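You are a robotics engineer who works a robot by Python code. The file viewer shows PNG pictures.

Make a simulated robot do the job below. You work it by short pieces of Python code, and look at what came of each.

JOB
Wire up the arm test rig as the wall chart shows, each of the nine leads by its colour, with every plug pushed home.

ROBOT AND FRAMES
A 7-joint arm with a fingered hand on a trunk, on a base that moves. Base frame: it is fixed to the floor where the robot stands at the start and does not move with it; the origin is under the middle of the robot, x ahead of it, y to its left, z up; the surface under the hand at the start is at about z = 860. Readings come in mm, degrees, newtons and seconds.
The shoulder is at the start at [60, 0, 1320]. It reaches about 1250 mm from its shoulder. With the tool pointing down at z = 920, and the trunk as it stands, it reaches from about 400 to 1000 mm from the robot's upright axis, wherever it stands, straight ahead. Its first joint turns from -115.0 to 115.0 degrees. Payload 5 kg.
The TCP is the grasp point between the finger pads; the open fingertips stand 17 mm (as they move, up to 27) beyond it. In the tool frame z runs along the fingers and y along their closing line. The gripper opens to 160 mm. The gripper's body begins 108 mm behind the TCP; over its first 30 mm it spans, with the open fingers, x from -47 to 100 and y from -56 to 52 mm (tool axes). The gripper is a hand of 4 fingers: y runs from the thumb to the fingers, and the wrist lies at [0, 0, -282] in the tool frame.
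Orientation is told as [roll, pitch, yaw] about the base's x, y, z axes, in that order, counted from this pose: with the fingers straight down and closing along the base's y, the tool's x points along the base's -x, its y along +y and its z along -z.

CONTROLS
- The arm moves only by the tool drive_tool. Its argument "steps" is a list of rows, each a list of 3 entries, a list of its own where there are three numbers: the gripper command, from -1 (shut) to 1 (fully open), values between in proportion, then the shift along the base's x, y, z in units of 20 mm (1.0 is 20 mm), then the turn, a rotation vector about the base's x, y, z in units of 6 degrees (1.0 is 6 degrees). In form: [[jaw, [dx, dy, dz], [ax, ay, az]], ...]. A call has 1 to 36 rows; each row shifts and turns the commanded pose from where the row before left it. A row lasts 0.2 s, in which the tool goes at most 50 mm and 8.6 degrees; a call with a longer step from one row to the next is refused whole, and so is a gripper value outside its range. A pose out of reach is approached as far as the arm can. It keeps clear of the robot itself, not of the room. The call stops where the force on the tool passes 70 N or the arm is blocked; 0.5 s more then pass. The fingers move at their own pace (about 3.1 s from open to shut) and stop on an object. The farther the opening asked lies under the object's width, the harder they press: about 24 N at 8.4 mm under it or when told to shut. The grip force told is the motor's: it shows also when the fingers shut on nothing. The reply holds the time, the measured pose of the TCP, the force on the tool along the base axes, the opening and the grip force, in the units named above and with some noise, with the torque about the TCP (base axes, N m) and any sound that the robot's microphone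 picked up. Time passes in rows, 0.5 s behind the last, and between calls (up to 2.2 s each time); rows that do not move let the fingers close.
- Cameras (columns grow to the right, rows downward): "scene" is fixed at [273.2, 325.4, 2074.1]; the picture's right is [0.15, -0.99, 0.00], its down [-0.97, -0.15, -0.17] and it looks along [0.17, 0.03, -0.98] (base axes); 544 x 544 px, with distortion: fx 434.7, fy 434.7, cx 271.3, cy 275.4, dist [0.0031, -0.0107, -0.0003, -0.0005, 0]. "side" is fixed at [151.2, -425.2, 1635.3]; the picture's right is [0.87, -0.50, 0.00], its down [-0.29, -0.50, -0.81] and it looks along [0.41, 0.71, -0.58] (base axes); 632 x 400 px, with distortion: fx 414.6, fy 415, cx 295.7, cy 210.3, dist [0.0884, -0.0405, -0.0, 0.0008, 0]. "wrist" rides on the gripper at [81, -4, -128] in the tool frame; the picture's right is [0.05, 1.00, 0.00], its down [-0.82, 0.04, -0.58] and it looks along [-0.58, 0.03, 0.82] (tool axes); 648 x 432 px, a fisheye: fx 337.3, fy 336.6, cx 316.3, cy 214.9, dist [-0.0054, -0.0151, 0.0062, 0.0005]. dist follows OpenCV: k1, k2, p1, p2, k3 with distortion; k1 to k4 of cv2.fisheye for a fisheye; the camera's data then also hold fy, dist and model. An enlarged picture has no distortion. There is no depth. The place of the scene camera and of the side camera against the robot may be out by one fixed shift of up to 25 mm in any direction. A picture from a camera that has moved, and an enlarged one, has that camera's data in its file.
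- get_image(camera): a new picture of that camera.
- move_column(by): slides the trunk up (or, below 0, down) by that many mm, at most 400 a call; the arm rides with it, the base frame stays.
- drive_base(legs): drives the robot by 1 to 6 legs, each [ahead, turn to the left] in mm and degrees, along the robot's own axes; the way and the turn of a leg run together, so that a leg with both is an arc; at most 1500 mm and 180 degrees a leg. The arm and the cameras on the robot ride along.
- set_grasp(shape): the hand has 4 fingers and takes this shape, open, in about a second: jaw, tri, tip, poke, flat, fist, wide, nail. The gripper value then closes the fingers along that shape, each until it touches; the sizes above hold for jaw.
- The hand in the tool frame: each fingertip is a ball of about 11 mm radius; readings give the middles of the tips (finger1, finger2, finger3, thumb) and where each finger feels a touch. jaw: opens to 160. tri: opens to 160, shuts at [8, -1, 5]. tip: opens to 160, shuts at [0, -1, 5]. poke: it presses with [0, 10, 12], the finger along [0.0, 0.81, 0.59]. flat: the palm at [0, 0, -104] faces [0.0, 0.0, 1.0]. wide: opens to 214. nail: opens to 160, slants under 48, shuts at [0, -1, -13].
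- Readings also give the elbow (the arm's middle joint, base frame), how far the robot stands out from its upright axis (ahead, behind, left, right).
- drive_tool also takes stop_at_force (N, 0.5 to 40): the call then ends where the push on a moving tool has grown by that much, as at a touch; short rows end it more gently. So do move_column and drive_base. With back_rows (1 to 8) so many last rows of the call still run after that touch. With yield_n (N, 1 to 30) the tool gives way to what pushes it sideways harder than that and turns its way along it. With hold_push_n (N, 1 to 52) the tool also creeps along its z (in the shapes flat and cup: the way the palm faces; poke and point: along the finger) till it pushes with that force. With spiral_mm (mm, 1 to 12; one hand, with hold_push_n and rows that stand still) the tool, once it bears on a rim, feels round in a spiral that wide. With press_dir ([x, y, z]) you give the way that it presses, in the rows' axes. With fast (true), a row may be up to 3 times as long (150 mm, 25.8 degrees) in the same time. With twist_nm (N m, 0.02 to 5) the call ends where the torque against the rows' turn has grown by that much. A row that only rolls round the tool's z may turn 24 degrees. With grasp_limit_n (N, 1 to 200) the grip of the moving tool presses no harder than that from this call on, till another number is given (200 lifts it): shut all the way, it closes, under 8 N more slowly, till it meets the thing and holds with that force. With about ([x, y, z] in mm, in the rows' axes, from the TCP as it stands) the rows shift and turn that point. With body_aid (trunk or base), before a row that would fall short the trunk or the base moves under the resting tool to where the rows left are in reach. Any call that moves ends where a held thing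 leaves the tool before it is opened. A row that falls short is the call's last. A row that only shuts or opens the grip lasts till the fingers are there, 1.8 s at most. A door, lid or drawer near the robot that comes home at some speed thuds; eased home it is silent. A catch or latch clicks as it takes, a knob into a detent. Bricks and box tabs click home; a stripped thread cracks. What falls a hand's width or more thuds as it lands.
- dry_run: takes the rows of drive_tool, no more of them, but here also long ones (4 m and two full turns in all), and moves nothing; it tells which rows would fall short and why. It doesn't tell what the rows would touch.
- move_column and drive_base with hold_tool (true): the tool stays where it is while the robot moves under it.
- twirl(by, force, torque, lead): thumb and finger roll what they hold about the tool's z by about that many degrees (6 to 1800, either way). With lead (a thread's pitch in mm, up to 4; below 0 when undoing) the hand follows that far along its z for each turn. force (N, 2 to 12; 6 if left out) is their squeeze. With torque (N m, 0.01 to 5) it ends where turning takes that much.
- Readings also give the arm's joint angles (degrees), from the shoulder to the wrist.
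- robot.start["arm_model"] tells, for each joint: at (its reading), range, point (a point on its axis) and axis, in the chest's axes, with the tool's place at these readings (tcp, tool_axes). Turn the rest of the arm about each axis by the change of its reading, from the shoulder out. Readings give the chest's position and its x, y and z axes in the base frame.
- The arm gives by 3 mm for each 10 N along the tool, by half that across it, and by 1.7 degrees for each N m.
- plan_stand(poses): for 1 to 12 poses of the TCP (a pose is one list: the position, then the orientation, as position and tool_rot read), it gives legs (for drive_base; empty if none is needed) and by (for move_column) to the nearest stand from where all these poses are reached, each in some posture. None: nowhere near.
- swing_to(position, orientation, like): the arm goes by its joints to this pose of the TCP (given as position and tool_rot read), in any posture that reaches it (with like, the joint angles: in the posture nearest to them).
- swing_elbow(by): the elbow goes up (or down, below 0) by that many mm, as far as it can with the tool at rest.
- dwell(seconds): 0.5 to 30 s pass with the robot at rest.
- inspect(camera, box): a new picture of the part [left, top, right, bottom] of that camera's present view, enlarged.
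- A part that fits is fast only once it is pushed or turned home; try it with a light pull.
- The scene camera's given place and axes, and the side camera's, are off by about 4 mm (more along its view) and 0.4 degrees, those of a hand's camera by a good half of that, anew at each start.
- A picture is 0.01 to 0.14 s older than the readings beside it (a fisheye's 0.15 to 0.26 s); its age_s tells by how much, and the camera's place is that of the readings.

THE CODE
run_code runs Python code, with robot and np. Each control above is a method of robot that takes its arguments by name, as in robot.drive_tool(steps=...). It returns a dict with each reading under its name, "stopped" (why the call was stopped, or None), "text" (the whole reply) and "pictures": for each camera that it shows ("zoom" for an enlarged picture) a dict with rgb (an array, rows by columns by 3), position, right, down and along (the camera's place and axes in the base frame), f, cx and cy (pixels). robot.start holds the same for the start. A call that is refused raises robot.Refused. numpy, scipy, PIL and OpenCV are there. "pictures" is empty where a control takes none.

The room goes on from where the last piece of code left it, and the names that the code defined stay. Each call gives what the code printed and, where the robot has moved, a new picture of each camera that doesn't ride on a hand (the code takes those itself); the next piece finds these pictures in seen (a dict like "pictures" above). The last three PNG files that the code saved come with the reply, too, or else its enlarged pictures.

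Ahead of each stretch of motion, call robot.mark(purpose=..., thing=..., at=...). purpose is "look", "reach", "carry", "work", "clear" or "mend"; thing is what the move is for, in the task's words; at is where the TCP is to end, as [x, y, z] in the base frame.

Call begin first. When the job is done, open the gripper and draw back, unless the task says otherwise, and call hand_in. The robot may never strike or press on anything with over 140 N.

Request:
begin()

```text
The code runs in /workdir/runs/start0.
time: 0.0
position: [652.7, -55.6, 1165.0]
tool_rot: [0.1, 0.0, 0.0]
contact_force: [-0.8, -0.5, -0.1]
wrist_torque: [0.01, 0.01, 0.03]
finger_gap: 160.0
grip_force: 0.1
shape: jaw
fingertips: [[30.5, 89.9, 6.7], [0.0, 90.3, 6.9], [-29.5, 89.8, 6.9], [-0.2, -92.2, 3.4]]
joint angles: [20.6, 26.0, 18.7, 111.9, -11.6, 43.8, -85.2]
elbow: [304.5, -80.2, 1752.7]
trunk travel left (down, up): [-675.0, 315.0]
robot x, y, heading: [1.9, 1.6, 0.3]
stands out: [711.0, 310.0, 350.0, 350.0]
chest position: [-0.3, 0.4, 1319.9]
chest axes: [[1.0, 0.0, -0.0001], [0.0, 1.0, 0.0], [0.0001, 0.0, 1.0]]
at 0 s; pictures: scene, side
```

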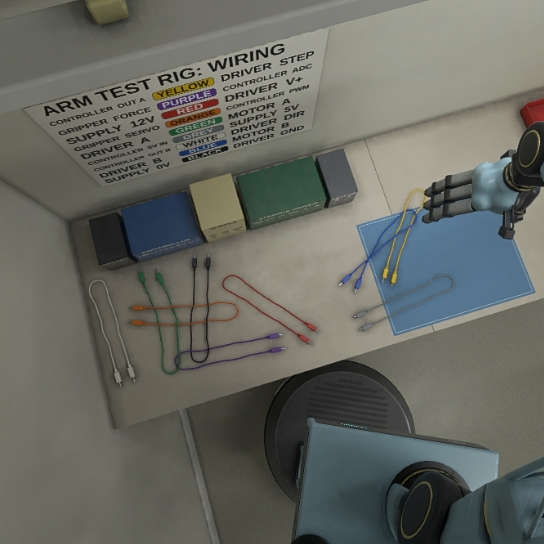

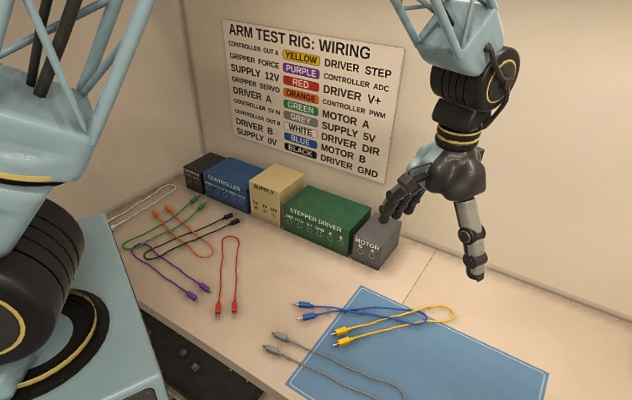

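```python
from PIL import Image
import cv2
print(robot.start.keys())
print(robot.start['arm_model'])
for k,v in robot.start['pictures'].items():
    print(k,{a:b for a,b in v.items() if a!='rgb'})
r1=robot.inspect(camera='side',box=[215,10,415,190])
r2=robot.inspect(camera='side',box=[175,140,295,240])
r3=robot.inspect(camera='side',box=[270,170,410,280])
print(r1['text'])
print({a:b for a,b in r1['pictures']['zoom'].items() if a!='rgb'}, r1['pictures']['zoom']['rgb'].shape)
```

```text
dict_keys(['stopped', 'text', 'time', 'position', 'tool_rot', 'contact_force', 'wrist_torque', 'finger_gap', 'grip_force', 'shape', 'fingertips', 'joint angles', 'elbow', 'trunk travel left (down, up)', 'robot x, y, heading', 'stands out', 'chest position', 'chest axes', 'pictures', 'arm_model'])
{'at': [20.56, 26.05, 18.67, 111.91, -11.61, 43.82, -85.24], 'range': [[-112.0, 112.0], [-18.0, 155.0], [-147.0, 147.0], [2.0, 147.0], [-164.0, 164.0], [-115.0, 115.0], [-172.0, 172.0]], 'point': [[59.9, 0.0, -99.9], [59.9, 0.0, 0.1], [121.5, -23.1, 134.6], [304.4, -77.0, 430.6], [437.3, -74.5, 353.6], [653.6, -56.2, 127.6], [653.7, -56.1, 57.6]], 'axis': [[0.0001, 0.0, -1.0], [0.3511, 0.9363, 0.0001], [0.4111, -0.1542, 0.8984], [0.0633, 0.988, 0.1406], [0.6903, 0.0584, -0.7212], [-0.0831, 0.9965, 0.0012], [0.0004, 0.0012, -1.0]], 'slides': [False, False, False, False, False, False, False], 'tcp': [653.8, -55.9, -154.1], 'tool_axes': [[-1.0, -0.0001, -0.0004], [-0.0001, 1.0, 0.0012], [0.0004, 0.0012, -1.0]]}
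scene {'position': array([ 273.2,  325.4, 2074.1]), 'right': array([ 0.1475, -0.9891,  0.    ]), 'down': array([-0.9741, -0.1453, -0.1732]), 'along': array([ 0.1714,  0.0256, -0.9849]), 'f': 434.7, 'cx': 271.3, 'cy': 275.4, 'fy': 434.7, 'dist': array([ 0.0031, -0.0107, -0.0003, -0.0005,  0.    ]), 'model': 'radial', 'age_s': 0.027}
wrist {'position': array([ 573.6,  -58.3, 1293.8]), 'right': array([-5.350e-02,  9.986e-01,  7.000e-04]), 'down': array([0.8151, 0.0433, 0.5776]), 'along': array([ 0.5768,  0.0315, -0.8163]), 'f': 337.3, 'cx': 316.3, 'cy': 214.9, 'fy': 336.6, 'dist': array([-0.0054, -0.0151,  0.0062,  0.0005]), 'model': 'fisheye', 'age_s': 0.239}
side {'position': array([ 151.2, -425.2, 1635.3]), 'right': array([ 0.8674, -0.4976,  0.    ]), 'down': array([-0.2889, -0.5036, -0.8142]), 'along': array([ 0.4052,  0.7063, -0.5805]), 'f': 414.6, 'cx': 295.7, 'cy': 210.3, 'fy': 415.0, 'dist': array([ 0.0884, -0.0405, -0.    ,  0.0008,  0.    ]), 'model': 'radial', 'age_s': 0.023}
2.24 times; it has an f, cx and cy of its own
{'position': array([ 151.2, -425.2, 1635.3]), 'right': array([ 0.8674, -0.4976,  0.    ]), 'down': array([-0.2889, -0.5036, -0.8142]), 'along': array([ 0.4052,  0.7063, -0.5805]), 'f': 930.3, 'cx': 273.4, 'cy': 440.9, 'age_s': 0.023} (396, 632, 3)
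at 0 s; pictures: 002_zoom.png, 003_zoom.png, 004_zoom.png
```

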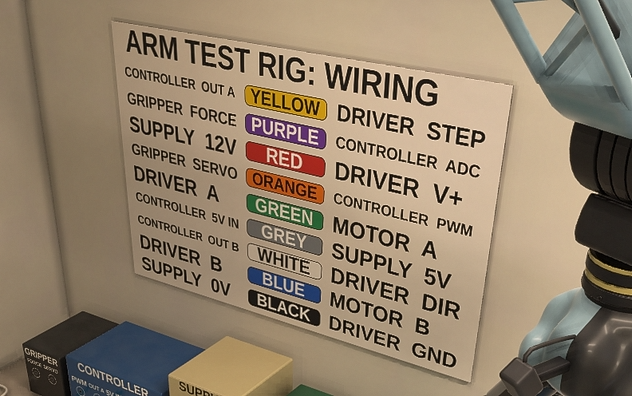

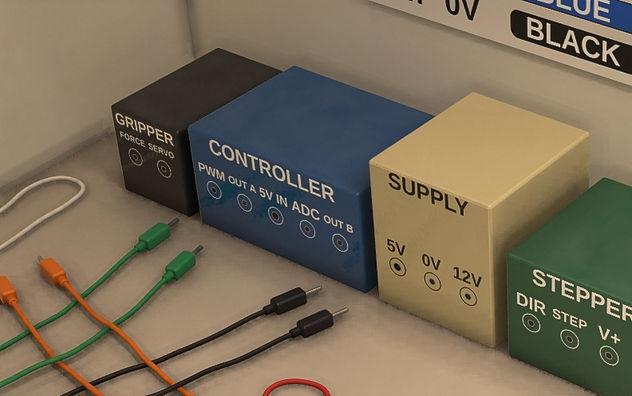

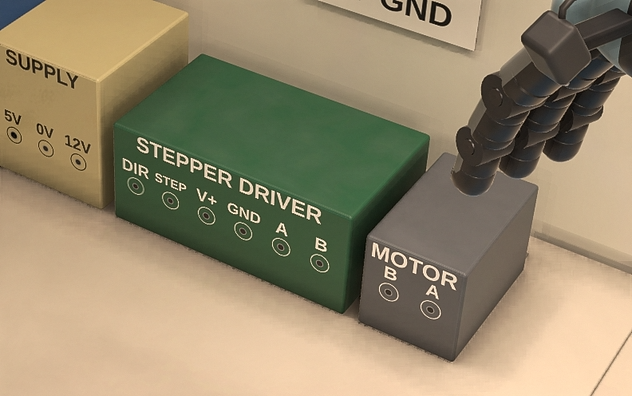

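```python
Z={}
Z['s1']=robot.inspect(camera='scene',box=[70,230,250,410])['pictures']['zoom']
Z['s2']=robot.inspect(camera='scene',box=[190,210,350,370])['pictures']['zoom']
Z['s3']=robot.inspect(camera='scene',box=[310,180,470,340])['pictures']['zoom']
for k in Z: print(k,Z[k]['rgb'].shape,Z[k]['f'],Z[k]['cx'],Z[k]['cy'])
```

```text
s1 (544, 544, 3) 1313.8 608.0 137.0
s2 (544, 544, 3) 1477.6 276.2 222.1
s3 (544, 544, 3) 1476.9 -131.5 324.1
at 0 s; pictures: 005_zoom.png, 006_zoom.png, 007_zoom.png
```

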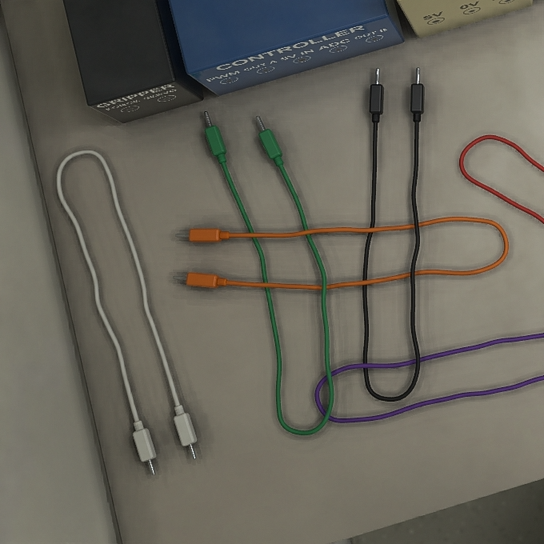

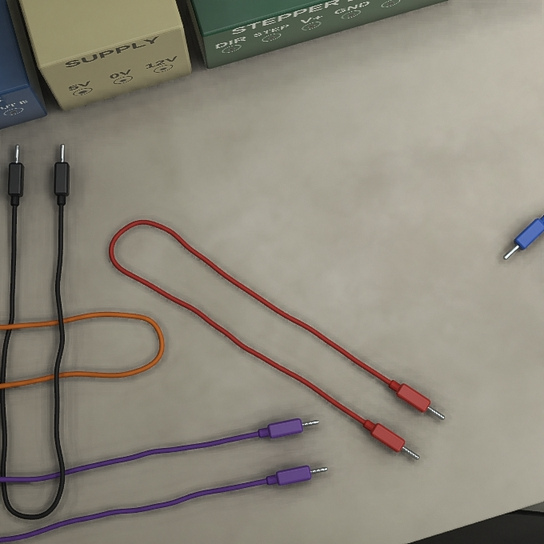

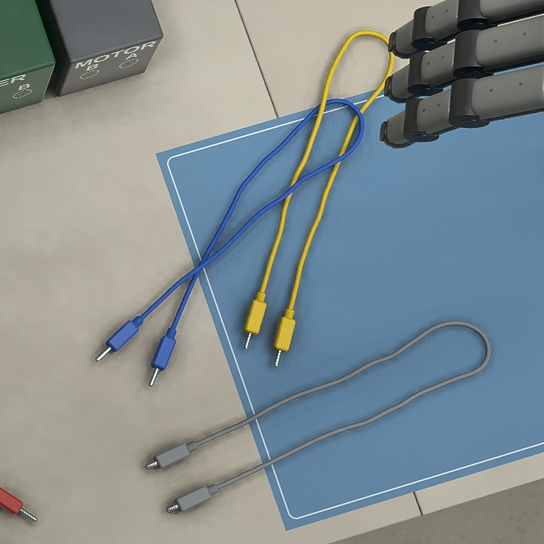

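```python
w=robot.get_image(camera='wrist')
W0=w['pictures']['wrist']
Image.fromarray(W0['rgb']).save('w0.png')
Z['s4']=robot.inspect(camera='scene',box=[80,160,230,290])['pictures']['zoom']
Z['s5']=robot.inspect(camera='scene',box=[220,130,370,260])['pictures']['zoom']
Image.fromarray(Z['s4']['rgb']).save('s4.png')
Image.fromarray(Z['s5']['rgb']).save('s5.png')
import os; print(os.listdir('.'))
```

```text
['s5.png', 'now.json', '.link', '.new', 's4.png', '.mark', '.shown', 'printed.txt', 'w0.png', 'pics']
at 0 s; pictures: w0.png, s4.png, s5.png
```

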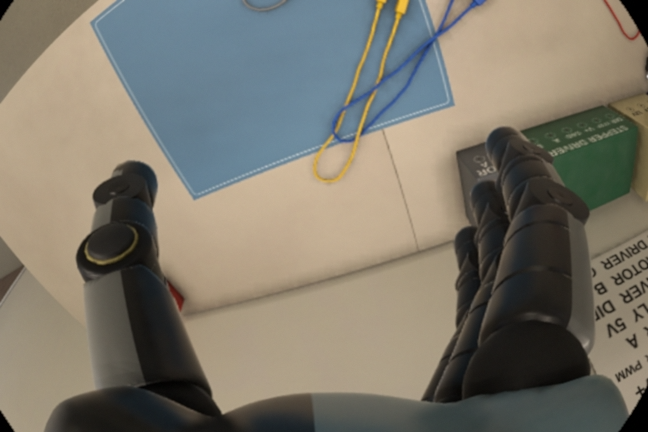

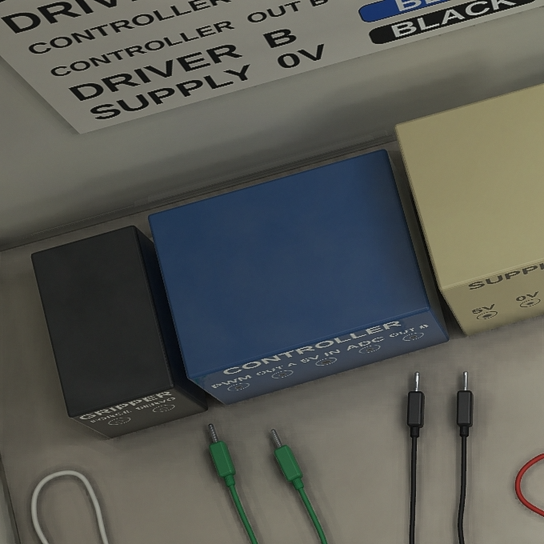

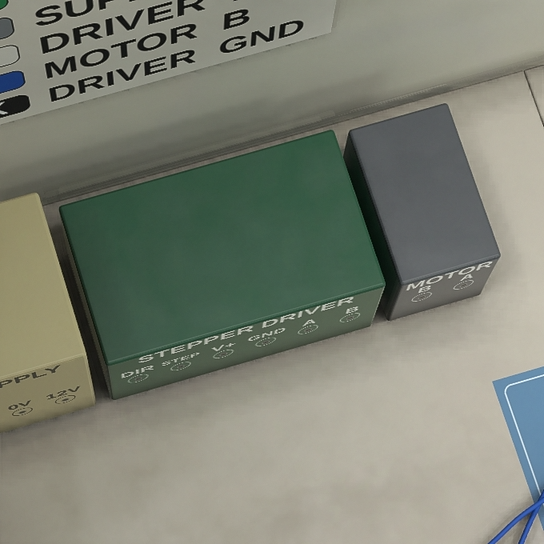

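```python
def zoom(cam,box):
    return robot.inspect(camera=cam,box=[int(b) for b in box])['pictures']['zoom']
def ray(p,u,v):
    u=np.atleast_1d(np.array(u,float)); v=np.atleast_1d(np.array(v,float))
    fy=p.get('fy',p['f'])
    if 'dist' in p and p.get('dist') is not None:
        K=np.array([[p['f'],0,p['cx']],[0,fy,p['cy']],[0,0,1.]])
        pts=np.stack([u,v],-1).reshape(-1,1,2)
        if p['model']=='fisheye':
            n=cv2.fisheye.undistortPoints(pts,K,np.array(p['dist'],float)).reshape(-1,2)
        else:
            n=cv2.undistortPoints(pts,K,np.array(p['dist'],float)).reshape(-1,2)
    else:
        n=np.stack([(u-p['cx'])/p['f'],(v-p['cy'])/fy],-1)
    d=n[:,:1]*p['right']+n[:,1:]*p['down']+p['along']
    d/=np.linalg.norm(d,axis=1,keepdims=True)
    return d[0] if len(d)==1 else d
def proj(p,X):
    X=np.atleast_2d(np.array(X,float))-p['position']
    c=np.stack([X@p['right'],X@p['down'],X@p['along']],-1)
    fy=p.get('fy',p['f'])
    if 'dist' in p and p.get('dist') is not None:
        k=p['dist']
        if p['model']=='fisheye':
            r=np.hypot(c[:,0],c[:,1]); th=np.arctan2(r,c[:,2])
            td=th*(1+k[0]*th**2+k[1]*th**4+k[2]*th**6+k[3]*th**8)
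            x=c[:,0]/np.maximum(r,1e-9)*td; y=c[:,1]/np.maximum(r,1e-9)*td
        else:
            x=c[:,0]/c[:,2]; y=c[:,1]/c[:,2]; r2=x*x+y*y
            s=1+k[0]*r2+k[1]*r2*r2+k[4]*r2**3
            x,y=x*s+2*k[2]*x*y+k[3]*(r2+2*x*x), y*s+k[2]*(r2+2*y*y)+2*k[3]*x*y
    else:
        x=c[:,0]/c[:,2]; y=c[:,1]/c[:,2]
    o=np.stack([x*p['f']+p['cx'],y*fy+p['cy']],-1)
    return o[0] if len(o)==1 else o
def onz(p,u,v,z):
    d=ray(p,u,v); return p['position']+d*((z-p['position'][2])/d[...,2])[...,None]
def tri(obs):
    A=np.zeros((3,3)); b=np.zeros(3); L=[]
    for p,u,v in obs:
        d=ray(p,u,v); M=np.eye(3)-np.outer(d,d); A+=M; b+=M@p['position']; L.append((M,p['position']))
    X=np.linalg.solve(A,b)
    return X,[float(np.linalg.norm(M@(X-o))) for M,o in L]
def save(p,name,s=1,crop=None):
    im=p['rgb'] if isinstance(p,dict) else p
    if crop is not None: im=im[crop[1]:crop[3],crop[0]:crop[2]]
    if s!=1: im=cv2.resize(im,None,fx=s,fy=s,interpolation=cv2.INTER_CUBIC)
    Image.fromarray(im).save(name)
np.set_printoptions(precision=1,suppress=True,linewidth=160)
Z['a1']=zoom('side',[180,160,285,226])
Z['a2']=zoom('side',[278,200,383,266])
Z['a3']=zoom('scene',[95,205,185,295])
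Z['a4']=zoom('scene',[180,185,270,275])
Z['a5']=zoom('scene',[270,160,360,250])
save(Z['a1'],'a1.png',2);save(Z['a2'],'a2.png',2)
save(np.hstack([Z['a3']['rgb'],Z['a4']['rgb'],Z['a5']['rgb']]),'a3.png')
```

```text
at 0 s; pictures: a1.png, a2.png, a3.png
```

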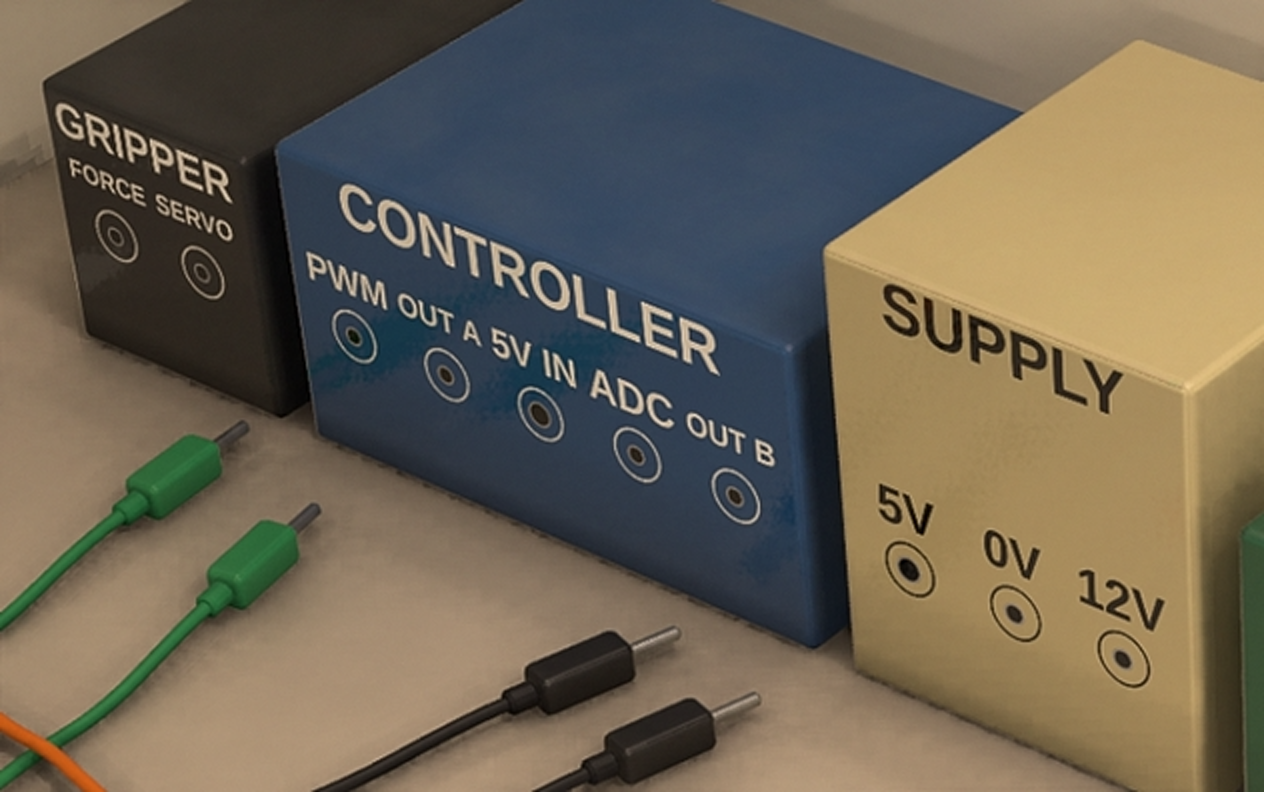

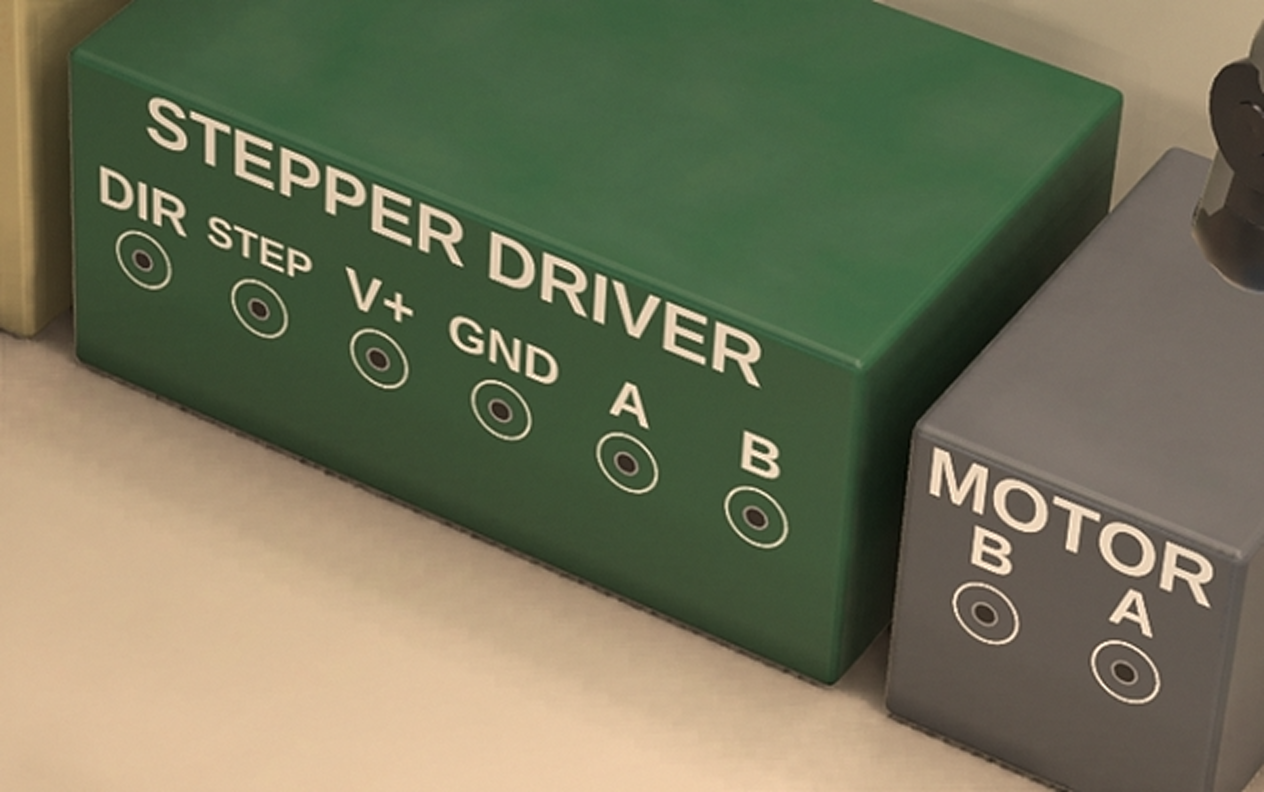

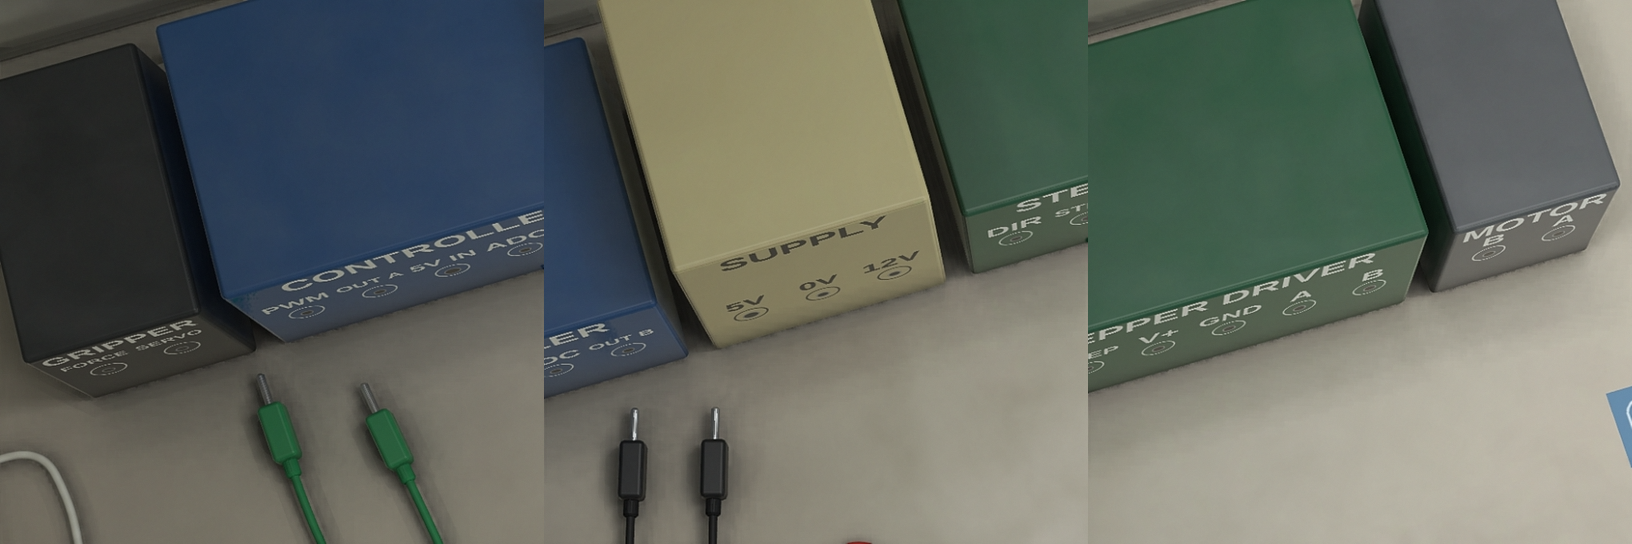

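```python
def h(u): return (u+0.5)/2-0.5
SO={ # side (pic,u,v at 2x), scene (pic,u,v)
'G_FORCE':(('a1',116,236),('a3',108,369)),
'G_SERVO':(('a1',202,272),('a3',181,348)),
'C_PWM':(('a1',354,336),('a3',307,312)),
'C_OUTA':(('a1',446,375),('a3',380,291)),
'C_5VIN':(('a1',540,414),('a3',452,270)),
'C_ADC':(('a1',637,455),('a3',525,249)),
'C_OUTB':(('a1',735,496),('a4',628-544,349)),
'S_5V':(('a1',909,569),('a4',751-544,314)),
'S_0V':(('a1',1015,613),('a4',822-544,294)),
'S_12V':(('a1',1123,659),('a4',894-544,273)),
'D_DIR':(('a2',143,260),('a4',1015-544,238)),
'D_VP':(('a2',379,358),('a5',1158-1088,348)),
'D_GND':(('a2',500,410),('a5',1228-1088,327)),
'D_A':(('a2',627,463),('a5',1298-1088,307)),
'D_B':(('a2',756,517),('a5',1369-1088,287)),
'M_B':(('a2',985,613),('a5',1488-1088,253)),
'M_A':(('a2',1125,672),('a5',1558-1088,233)),
'cG_bl':(('a1',86,335),('a3',95,397)),
'cG_br':(('a1',283,416),('a3',255,352)),
'cG_tl':(('a1',45,82),('a3',25,361)),
'cG_tr':(('a1',243,161),('a3',196,313)),
'cC_br':(('a1',815,648),('a4',688-544,357)),
'cC_tr':(('a1',789,347),('a4',654-544,302)),
'cS_tl':(('a1',826,250),('a4',676-544,270)),
'cS_tr':(('a1',1188,389),('a4',926-544,198)),
'cD_tl':(('a2',72,55),('a4',967-544,214)),
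'cD_tr':(('a2',860,366),('a5',1425-1088,234)),
'cD_br':(('a2',832,686),('a5',1405-1088,300)),
'cM_tl':(('a2',917,432),('a5',1453-1088,230)),
'cM_tr':(('a2',1240,560),('a5',1617-1088,184)),
'cD_back':(('a2',1121,94),('s5',333,130)),
'gpin1':(('a1',245,427),('a3',260,375)),
'gpin2':(('a1',316,509),('a3',365,384)),
'kpin1':(('a1',679,632),('a4',635-544,408)),
'kpin2':(('a1',759,698),('a4',715-544,408)),
}
T0={}
for k,(a,b) in SO.items():
    X,e=tri([(Z[a[0]],h(a[1]),h(a[2])),(Z[b[0]],b[1],b[2])]); T0[k]=X
    print(k,X,np.round(e,1))
```

```text
G_FORCE [437.1 786.6 910.5] [0.4 0.4]
G_SERVO [451.5 756.  910.7] [0.3 0.3]
C_PWM [476.1 702.7 911.4] [0.4 0.4]
C_OUTA [490.6 671.9 911.5] [0.3 0.3]
C_5VIN [505.  641.4 911.6] [0.2 0.2]
C_ADC [519.5 610.4 911.8] [0.2 0.2]
C_OUTB [533.9 579.5 912.2] [0.3 0.3]
S_5V [558.3 526.9 912.7] [0.2 0.2]
S_0V [572.7 496.3 912.8] [0.1 0.1]
S_12V [587.1 465.4 913. ] [0. 0.]
D_DIR [611.7 413.2 913.4] [0.1 0.1]
D_VP [640.3 351.3 914.5] [0.2 0.2]
D_GND [654.8 321.  914.3] [0.1 0.1]
D_A [669.3 290.4 914.3] [0.1 0.1]
D_B [683.3 259.4 915.1] [0.1 0.1]
M_B [707.6 207.2 915.5] [0.2 0.2]
M_A [721.8 176.4 915.8] [0.2 0.2]
cG_bl [428.7 806.  869.9] [0.7 0.7]
cG_br [461.6 735.9 871.1] [0.5 0.5]
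cG_tl [429.6 806.7 951.9] [0.2 0.2]
cG_tr [461.9 737.1 952.5] [0.3 0.3]
cC_br [543.8 559.5 872.6] [0.3 0.3]
cC_tr [544.5 560.6 964.8] [0.3 0.3]
cS_tl [551.1 546.7 998.6] [0.6 0.6]
cS_tr [598.  447.  999.1] [0.4 0.4]
cD_tl [603.9 431.9 965. ] [0.3 0.3]
cD_tr [693.3 240.9 966.7] [0.5 0.5]
cD_br [693.3 239.4 875.6] [0. 0.]
cM_tl [701.  228.  954.5] [0.1 0.1]
cM_tr [732.6 158.3 956.3] [0. 0.]
cD_back [807.6 293.9 966.8] [0.6 0.6]
gpin1 [449.9 730.3 874.6] [0.3 0.3]
gpin2 [452.8 681.  875.5] [0.3 0.3]
kpin1 [514.7 579.1 876. ] [0.1 0.1]
kpin2 [520.6 542.  876.2] [0.2 0.2]
at 0 s; pictures: none, as the robot has not moved
```

```python
ks=[k for k in T0 if k[1]=='_']
P=np.array([T0[k] for k in ks]); c=P.mean(0); u_,s_,vt=np.linalg.svd(P-c); print(vt[0]*1000,np.degrees(np.arctan2(vt[0][0],-vt[0][1])))
TH=np.radians(25.0)
A=np.array([np.cos(TH),np.sin(TH),0]); B=np.array([-np.sin(TH),np.cos(TH),0]); UP=np.array([0,0,1.])
def tb(X): X=np.array(X,float); return np.stack([X@A,X@B,X[...,2]],-1)
def bt(a,b,z): return a*A+b*B+z*UP
for k in ks: print(k,tb(T0[k]))
def ortho(p,a0,a1,b0,b1,z,s=1.0,grid=50,shift=np.zeros(3)):
    aa=np.arange(a1,a0,-1/s); bb=np.arange(b1,b0,-1/s)
    Bm,Am=np.meshgrid(bb,aa)
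    X=Am[...,None]*A+Bm[...,None]*B+z*UP+shift
    uv=proj(p,X.reshape(-1,3)).reshape(*Am.shape,2).astype(np.float32)
    im=cv2.remap(p['rgb'],uv[...,0],uv[...,1],cv2.INTER_CUBIC)
    return im
def gridon(im,a0,a1,b0,b1,s,grid=50):
    im=im.copy()
    for a in np.arange(np.ceil(a0/grid)*grid,a1,grid):
        y=int(round((a1-a)*s)); cv2.line(im,(0,y),(10,y),(255,255,0),1); cv2.putText(im,str(int(a)),(12,y+4),0,0.4,(255,255,0),1)
        for b in np.arange(np.ceil(b0/grid)*grid,b1,grid):
            x=int(round((b1-b)*s)); cv2.circle(im,(x,y),1,(255,255,0),-1)
    for b in np.arange(np.ceil(b0/grid)*grid,b1,grid):
        x=int(round((b1-b)*s)); cv2.line(im,(x,0),(x,10),(255,255,0),1); cv2.putText(im,str(int(b)),(x-12,22),0,0.4,(255,255,0),1)
    return im
S0=robot.start['pictures']['scene']; D0=robot.start['pictures']['side']
im=ortho(S0,-200,1000,-750,750,873,0.9); save(gridon(im,-200,1000,-750,750,0.9,100),'o.png')
Z['f1']=zoom('scene',[405,160,495,250]); Z['f2']=zoom('side',[365,160,470,226]); Z['f3']=zoom('side',[420,225,525,291]); Z['f4']=zoom('scene',[454,170,544,260])
save(np.hstack([Z['f1']['rgb'],Z['f4']['rgb']]),'f1.png'); save(np.hstack([Z['f2']['rgb'],Z['f3']['rgb']]),'f2.png')
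```

```text
[ 423.1 -906.1    7.7] 25.031169681270697
G_FORCE [728.6 528.2 910.5]
G_SERVO [728.7 494.3 910.7]
C_PWM [728.5 435.7 911.4]
C_OUTA [728.5 401.6 911.5]
C_5VIN [728.8 367.8 911.6]
C_ADC [728.8 333.6 911.8]
C_OUTB [728.8 299.6 912.2]
S_5V [728.7 241.5 912.7]
S_0V [728.8 207.8 912.8]
S_12V [728.8 173.7 913. ]
D_DIR [729.  116.  913.4]
D_VP [728.8  47.8 914.5]
D_GND [729.1  14.2 914.3]
D_A [729.3 -19.7 914.3]
D_B [728.9 -53.7 915.1]
M_B [ 728.8 -111.3  915.5]
M_A [ 728.7 -145.2  915.8]
at 0 s; pictures: o.png, f1.png, f2.png
```

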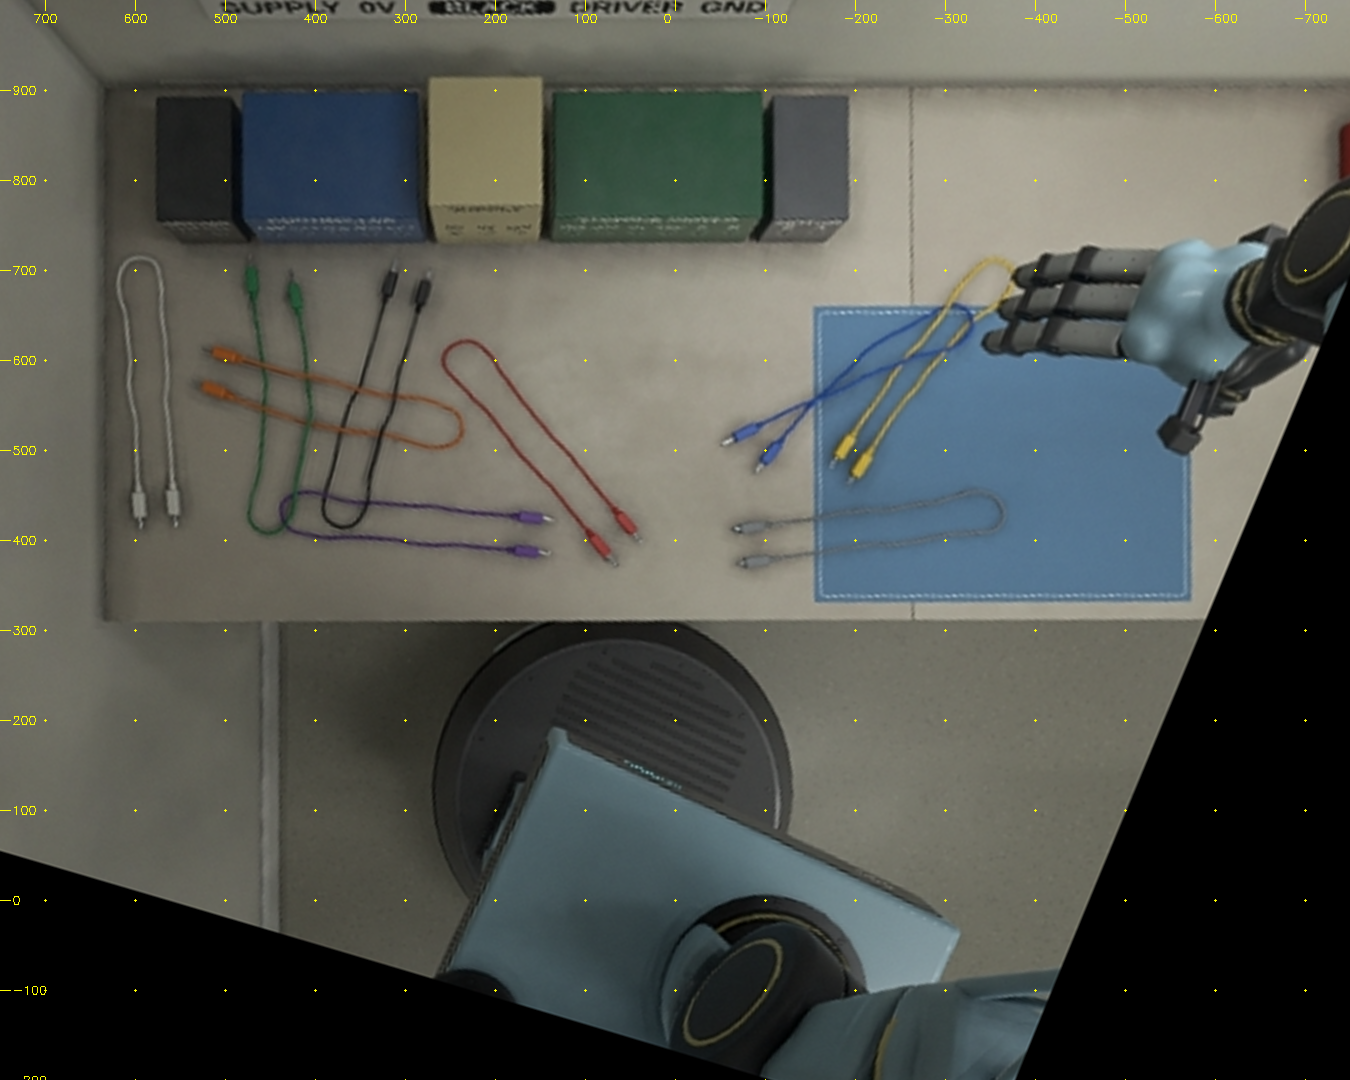

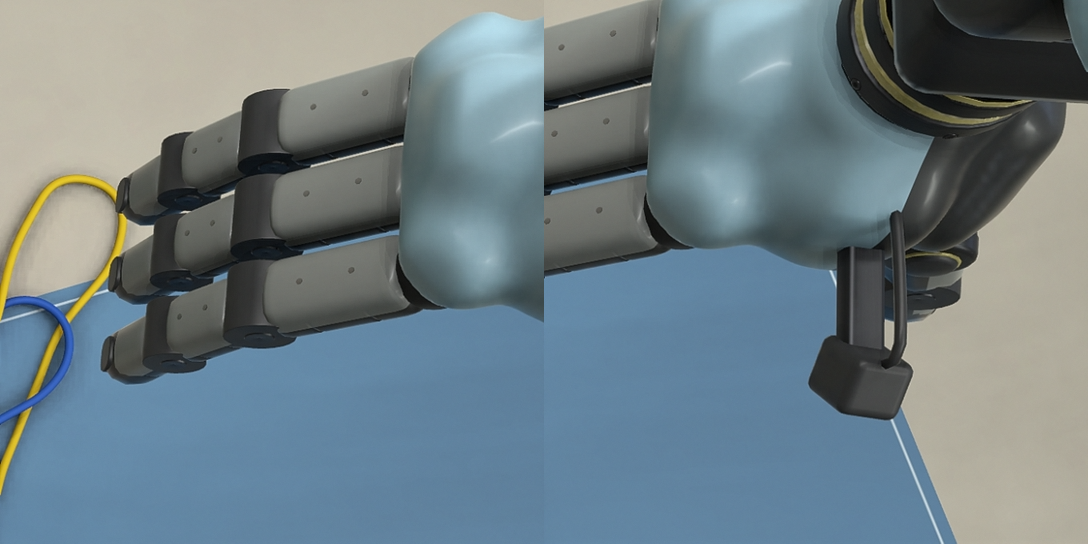

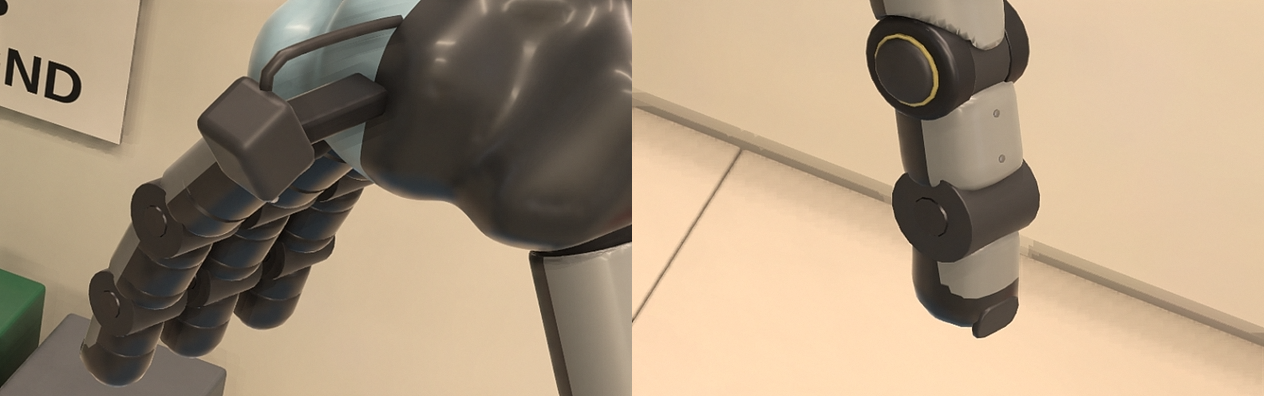

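```python
def zoomat(cam,X,n=6):
    p=robot.start['pictures'][cam]; u,v=proj(p,X); H,W=p['rgb'].shape[:2]
    w=W/n; hh=H/n
    l=min(max(u-w/2,0),W-w); t=min(max(v-hh/2,0),H-hh)
    return zoom(cam,[l,t,l+w,t+hh])
ims=[]
spots={'white':(440,578),'green':(690,450),'black':(680,298),'orange':(588,505),'purple':(408,160),'red':(405,68),'blue':(508,-90),'yellow':(492,-198),'grey':(395,-88)}
for k,(a,b) in spots.items():
    Z[k]=zoomat('scene',bt(a,b,876))
    im=ortho(Z[k],a-50,a+50,b-50,b+50,878,4.5); ims.append(gridon(im,a-50,a+50,b-50,b+50,4.5,20))
save(np.vstack([np.hstack(ims[i:i+3]) for i in (0,3,6)]),'plugs.png')
ims=[]
for k in ['red','blue','yellow','grey']:
    a,b=spots[k]; Z[k+'_s']=zoomat('side',bt(a,b,876)); ims.append(Z[k+'_s']['rgb'])
save(np.vstack([np.hstack(ims[:2]),np.hstack(ims[2:])]),'plugs_s.png')
z1=zoomat('scene',bt(500,380,873),5); z2=zoomat('scene',bt(580,-240,873),5)
save(np.hstack([z1['rgb'],z2['rgb']]),'cross.png',1.4)
```

```text
at 0 s; pictures: plugs.png, plugs_s.png, cross.png
```

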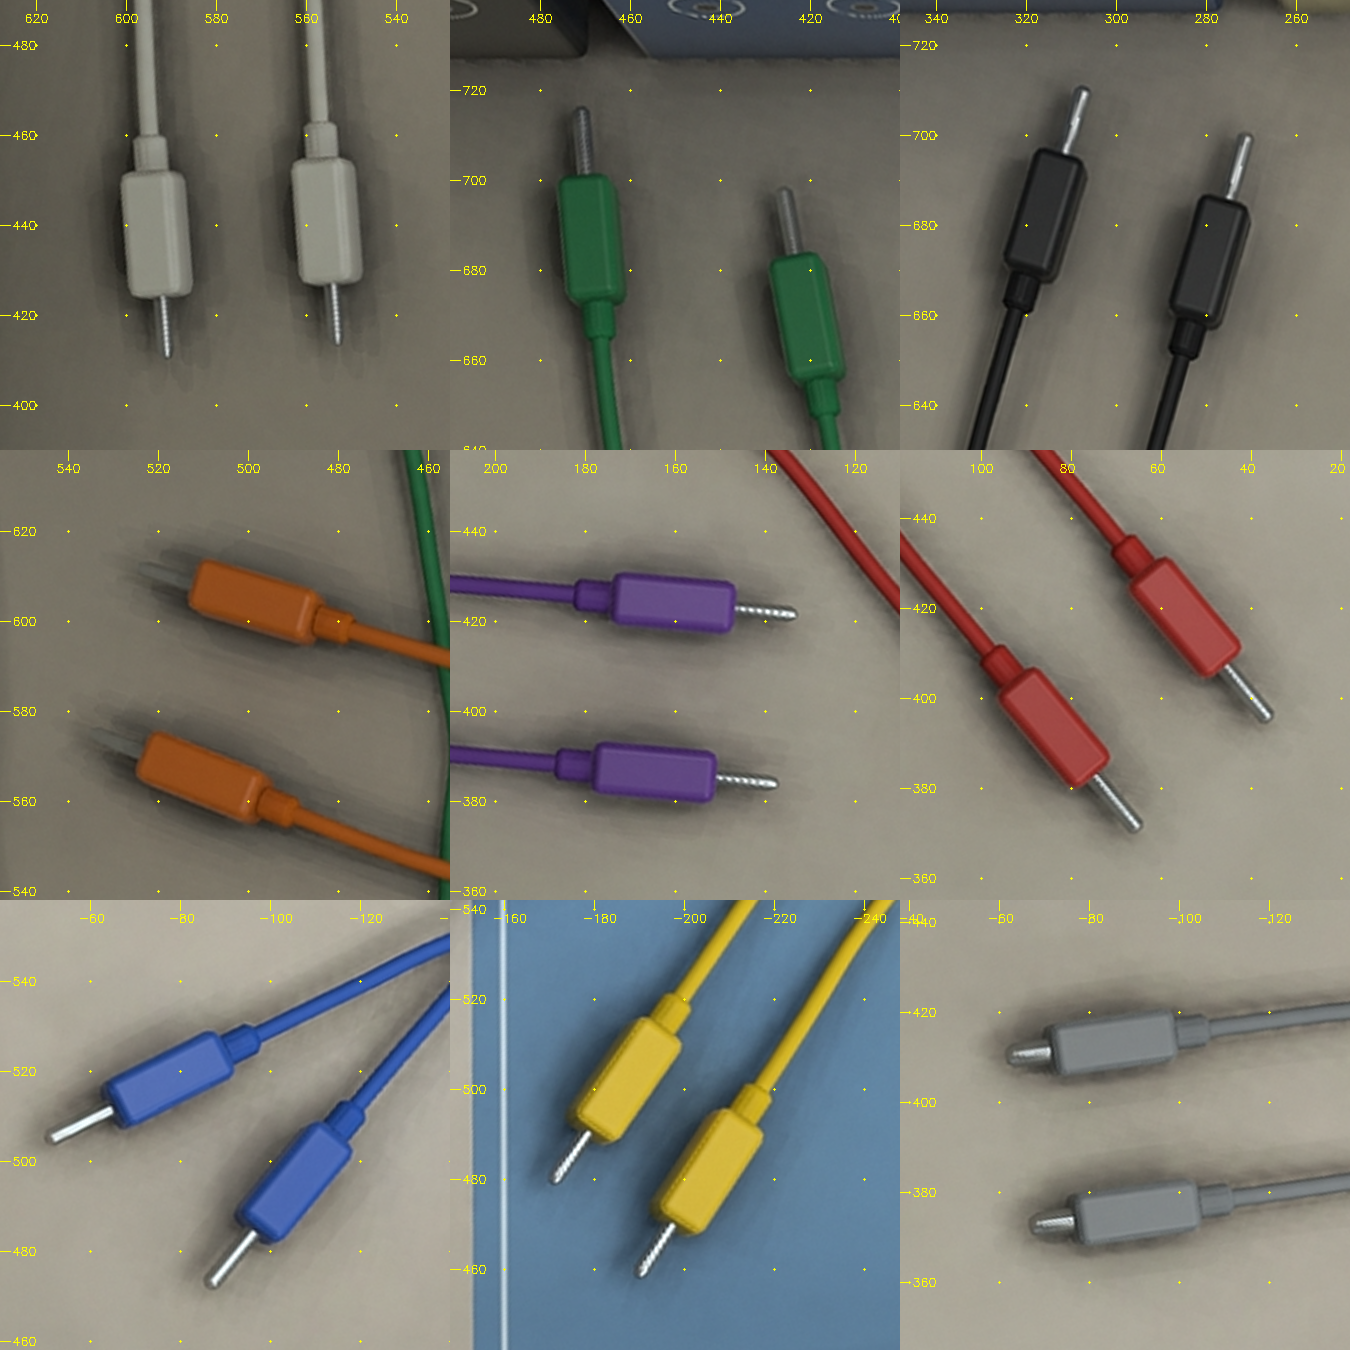

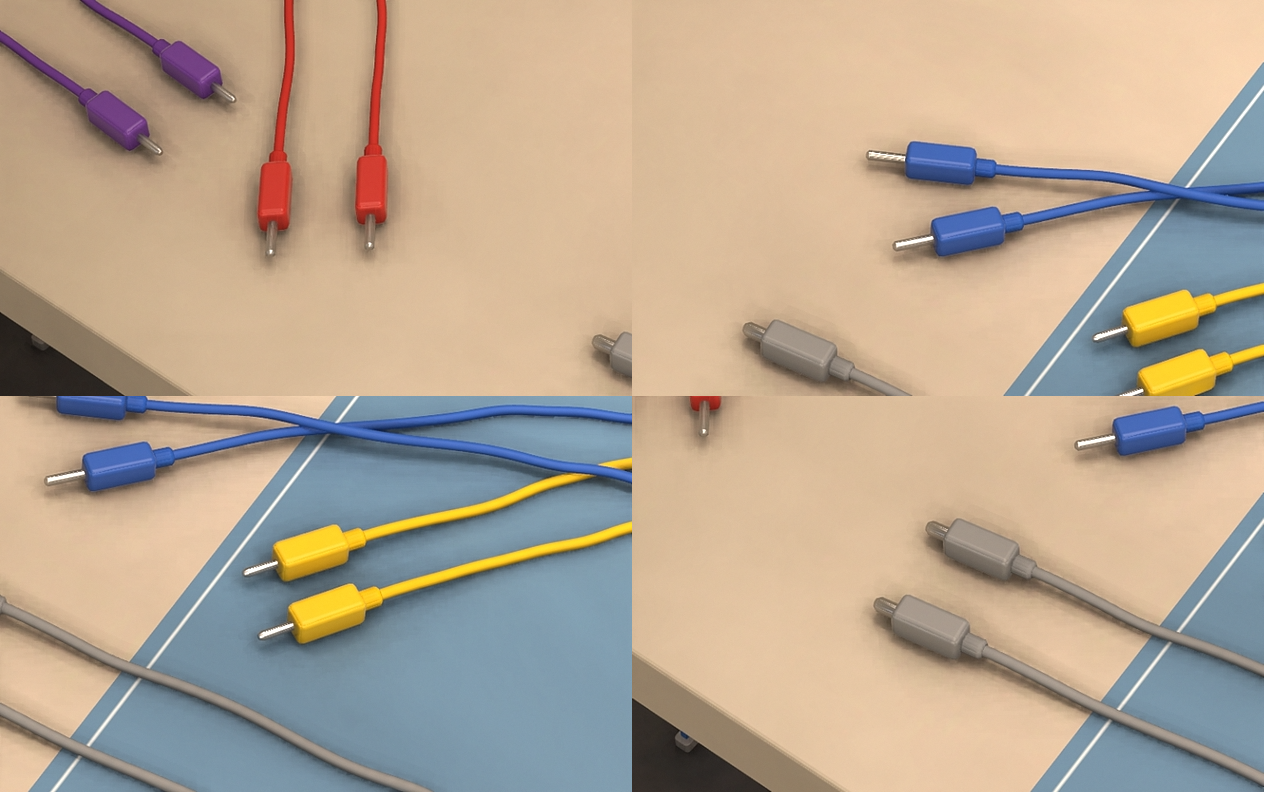

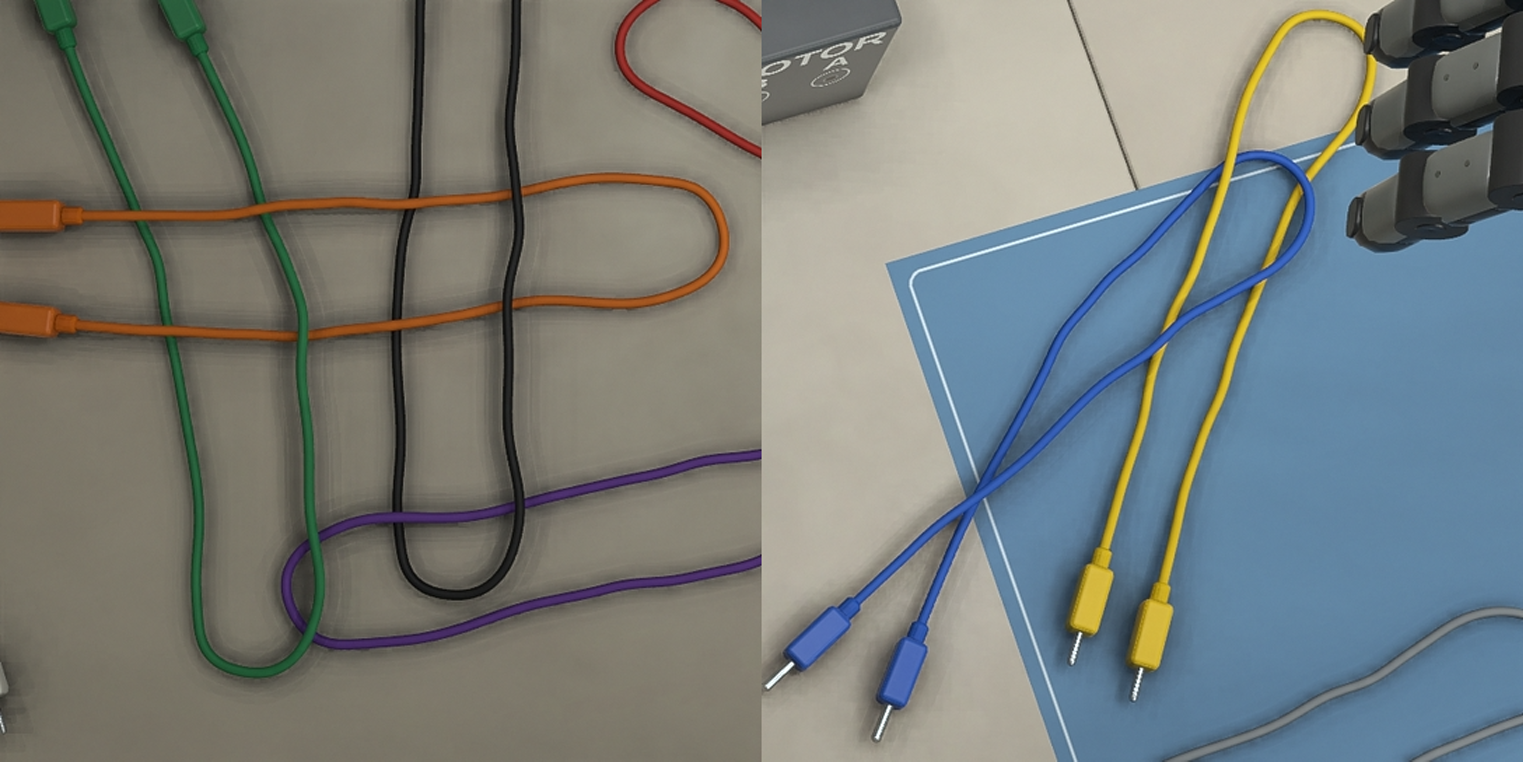

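```python
robot.mark(purpose='reach',thing='blue lead plug',at=[float(x) for x in bt(515,-78,880)])
r=robot.set_grasp(shape='nail'); print(r['text'])
z1=zoom('side',[340,110,560,300]); z2=zoom('scene',[384,120,544,280])
w=robot.get_image(camera='wrist')['pictures']['wrist']
save(z1,'z1.png',1.5); save(z2,'z2.png'); save(w,'w.png')
```

```text
time: 0.9
position: [652.8, -55.6, 1165.1]
tool_rot: [0.1, 0.0, 0.0]
contact_force: [0.4, 0.2, 0.7]
wrist_torque: [0.0, 0.0, 0.01]
finger_gap: 160.0
grip_force: 0.0
shape: nail
fingertips: [[30.0, 121.9, -12.4], [0.0, 90.3, 6.9], [-30.0, 122.4, -11.8], [-0.4, -93.1, 4.0]]
joint angles: [20.6, 26.0, 18.7, 111.9, -11.6, 43.8, -85.3]
elbow: [304.5, -80.2, 1752.7]
trunk travel left (down, up): [-675.0, 315.0]
robot x, y, heading: [1.9, 1.6, 0.3]
stands out: [711.0, 310.0, 350.0, 350.0]
chest position: [-0.3, 0.4, 1319.9]
chest axes: [[1.0, 0.0, -0.0001], [0.0, 1.0, 0.0], [0.0001, 0.0, 1.0]]
at 1 s; pictures: scene, side, z1.png, z2.png, w.png
```

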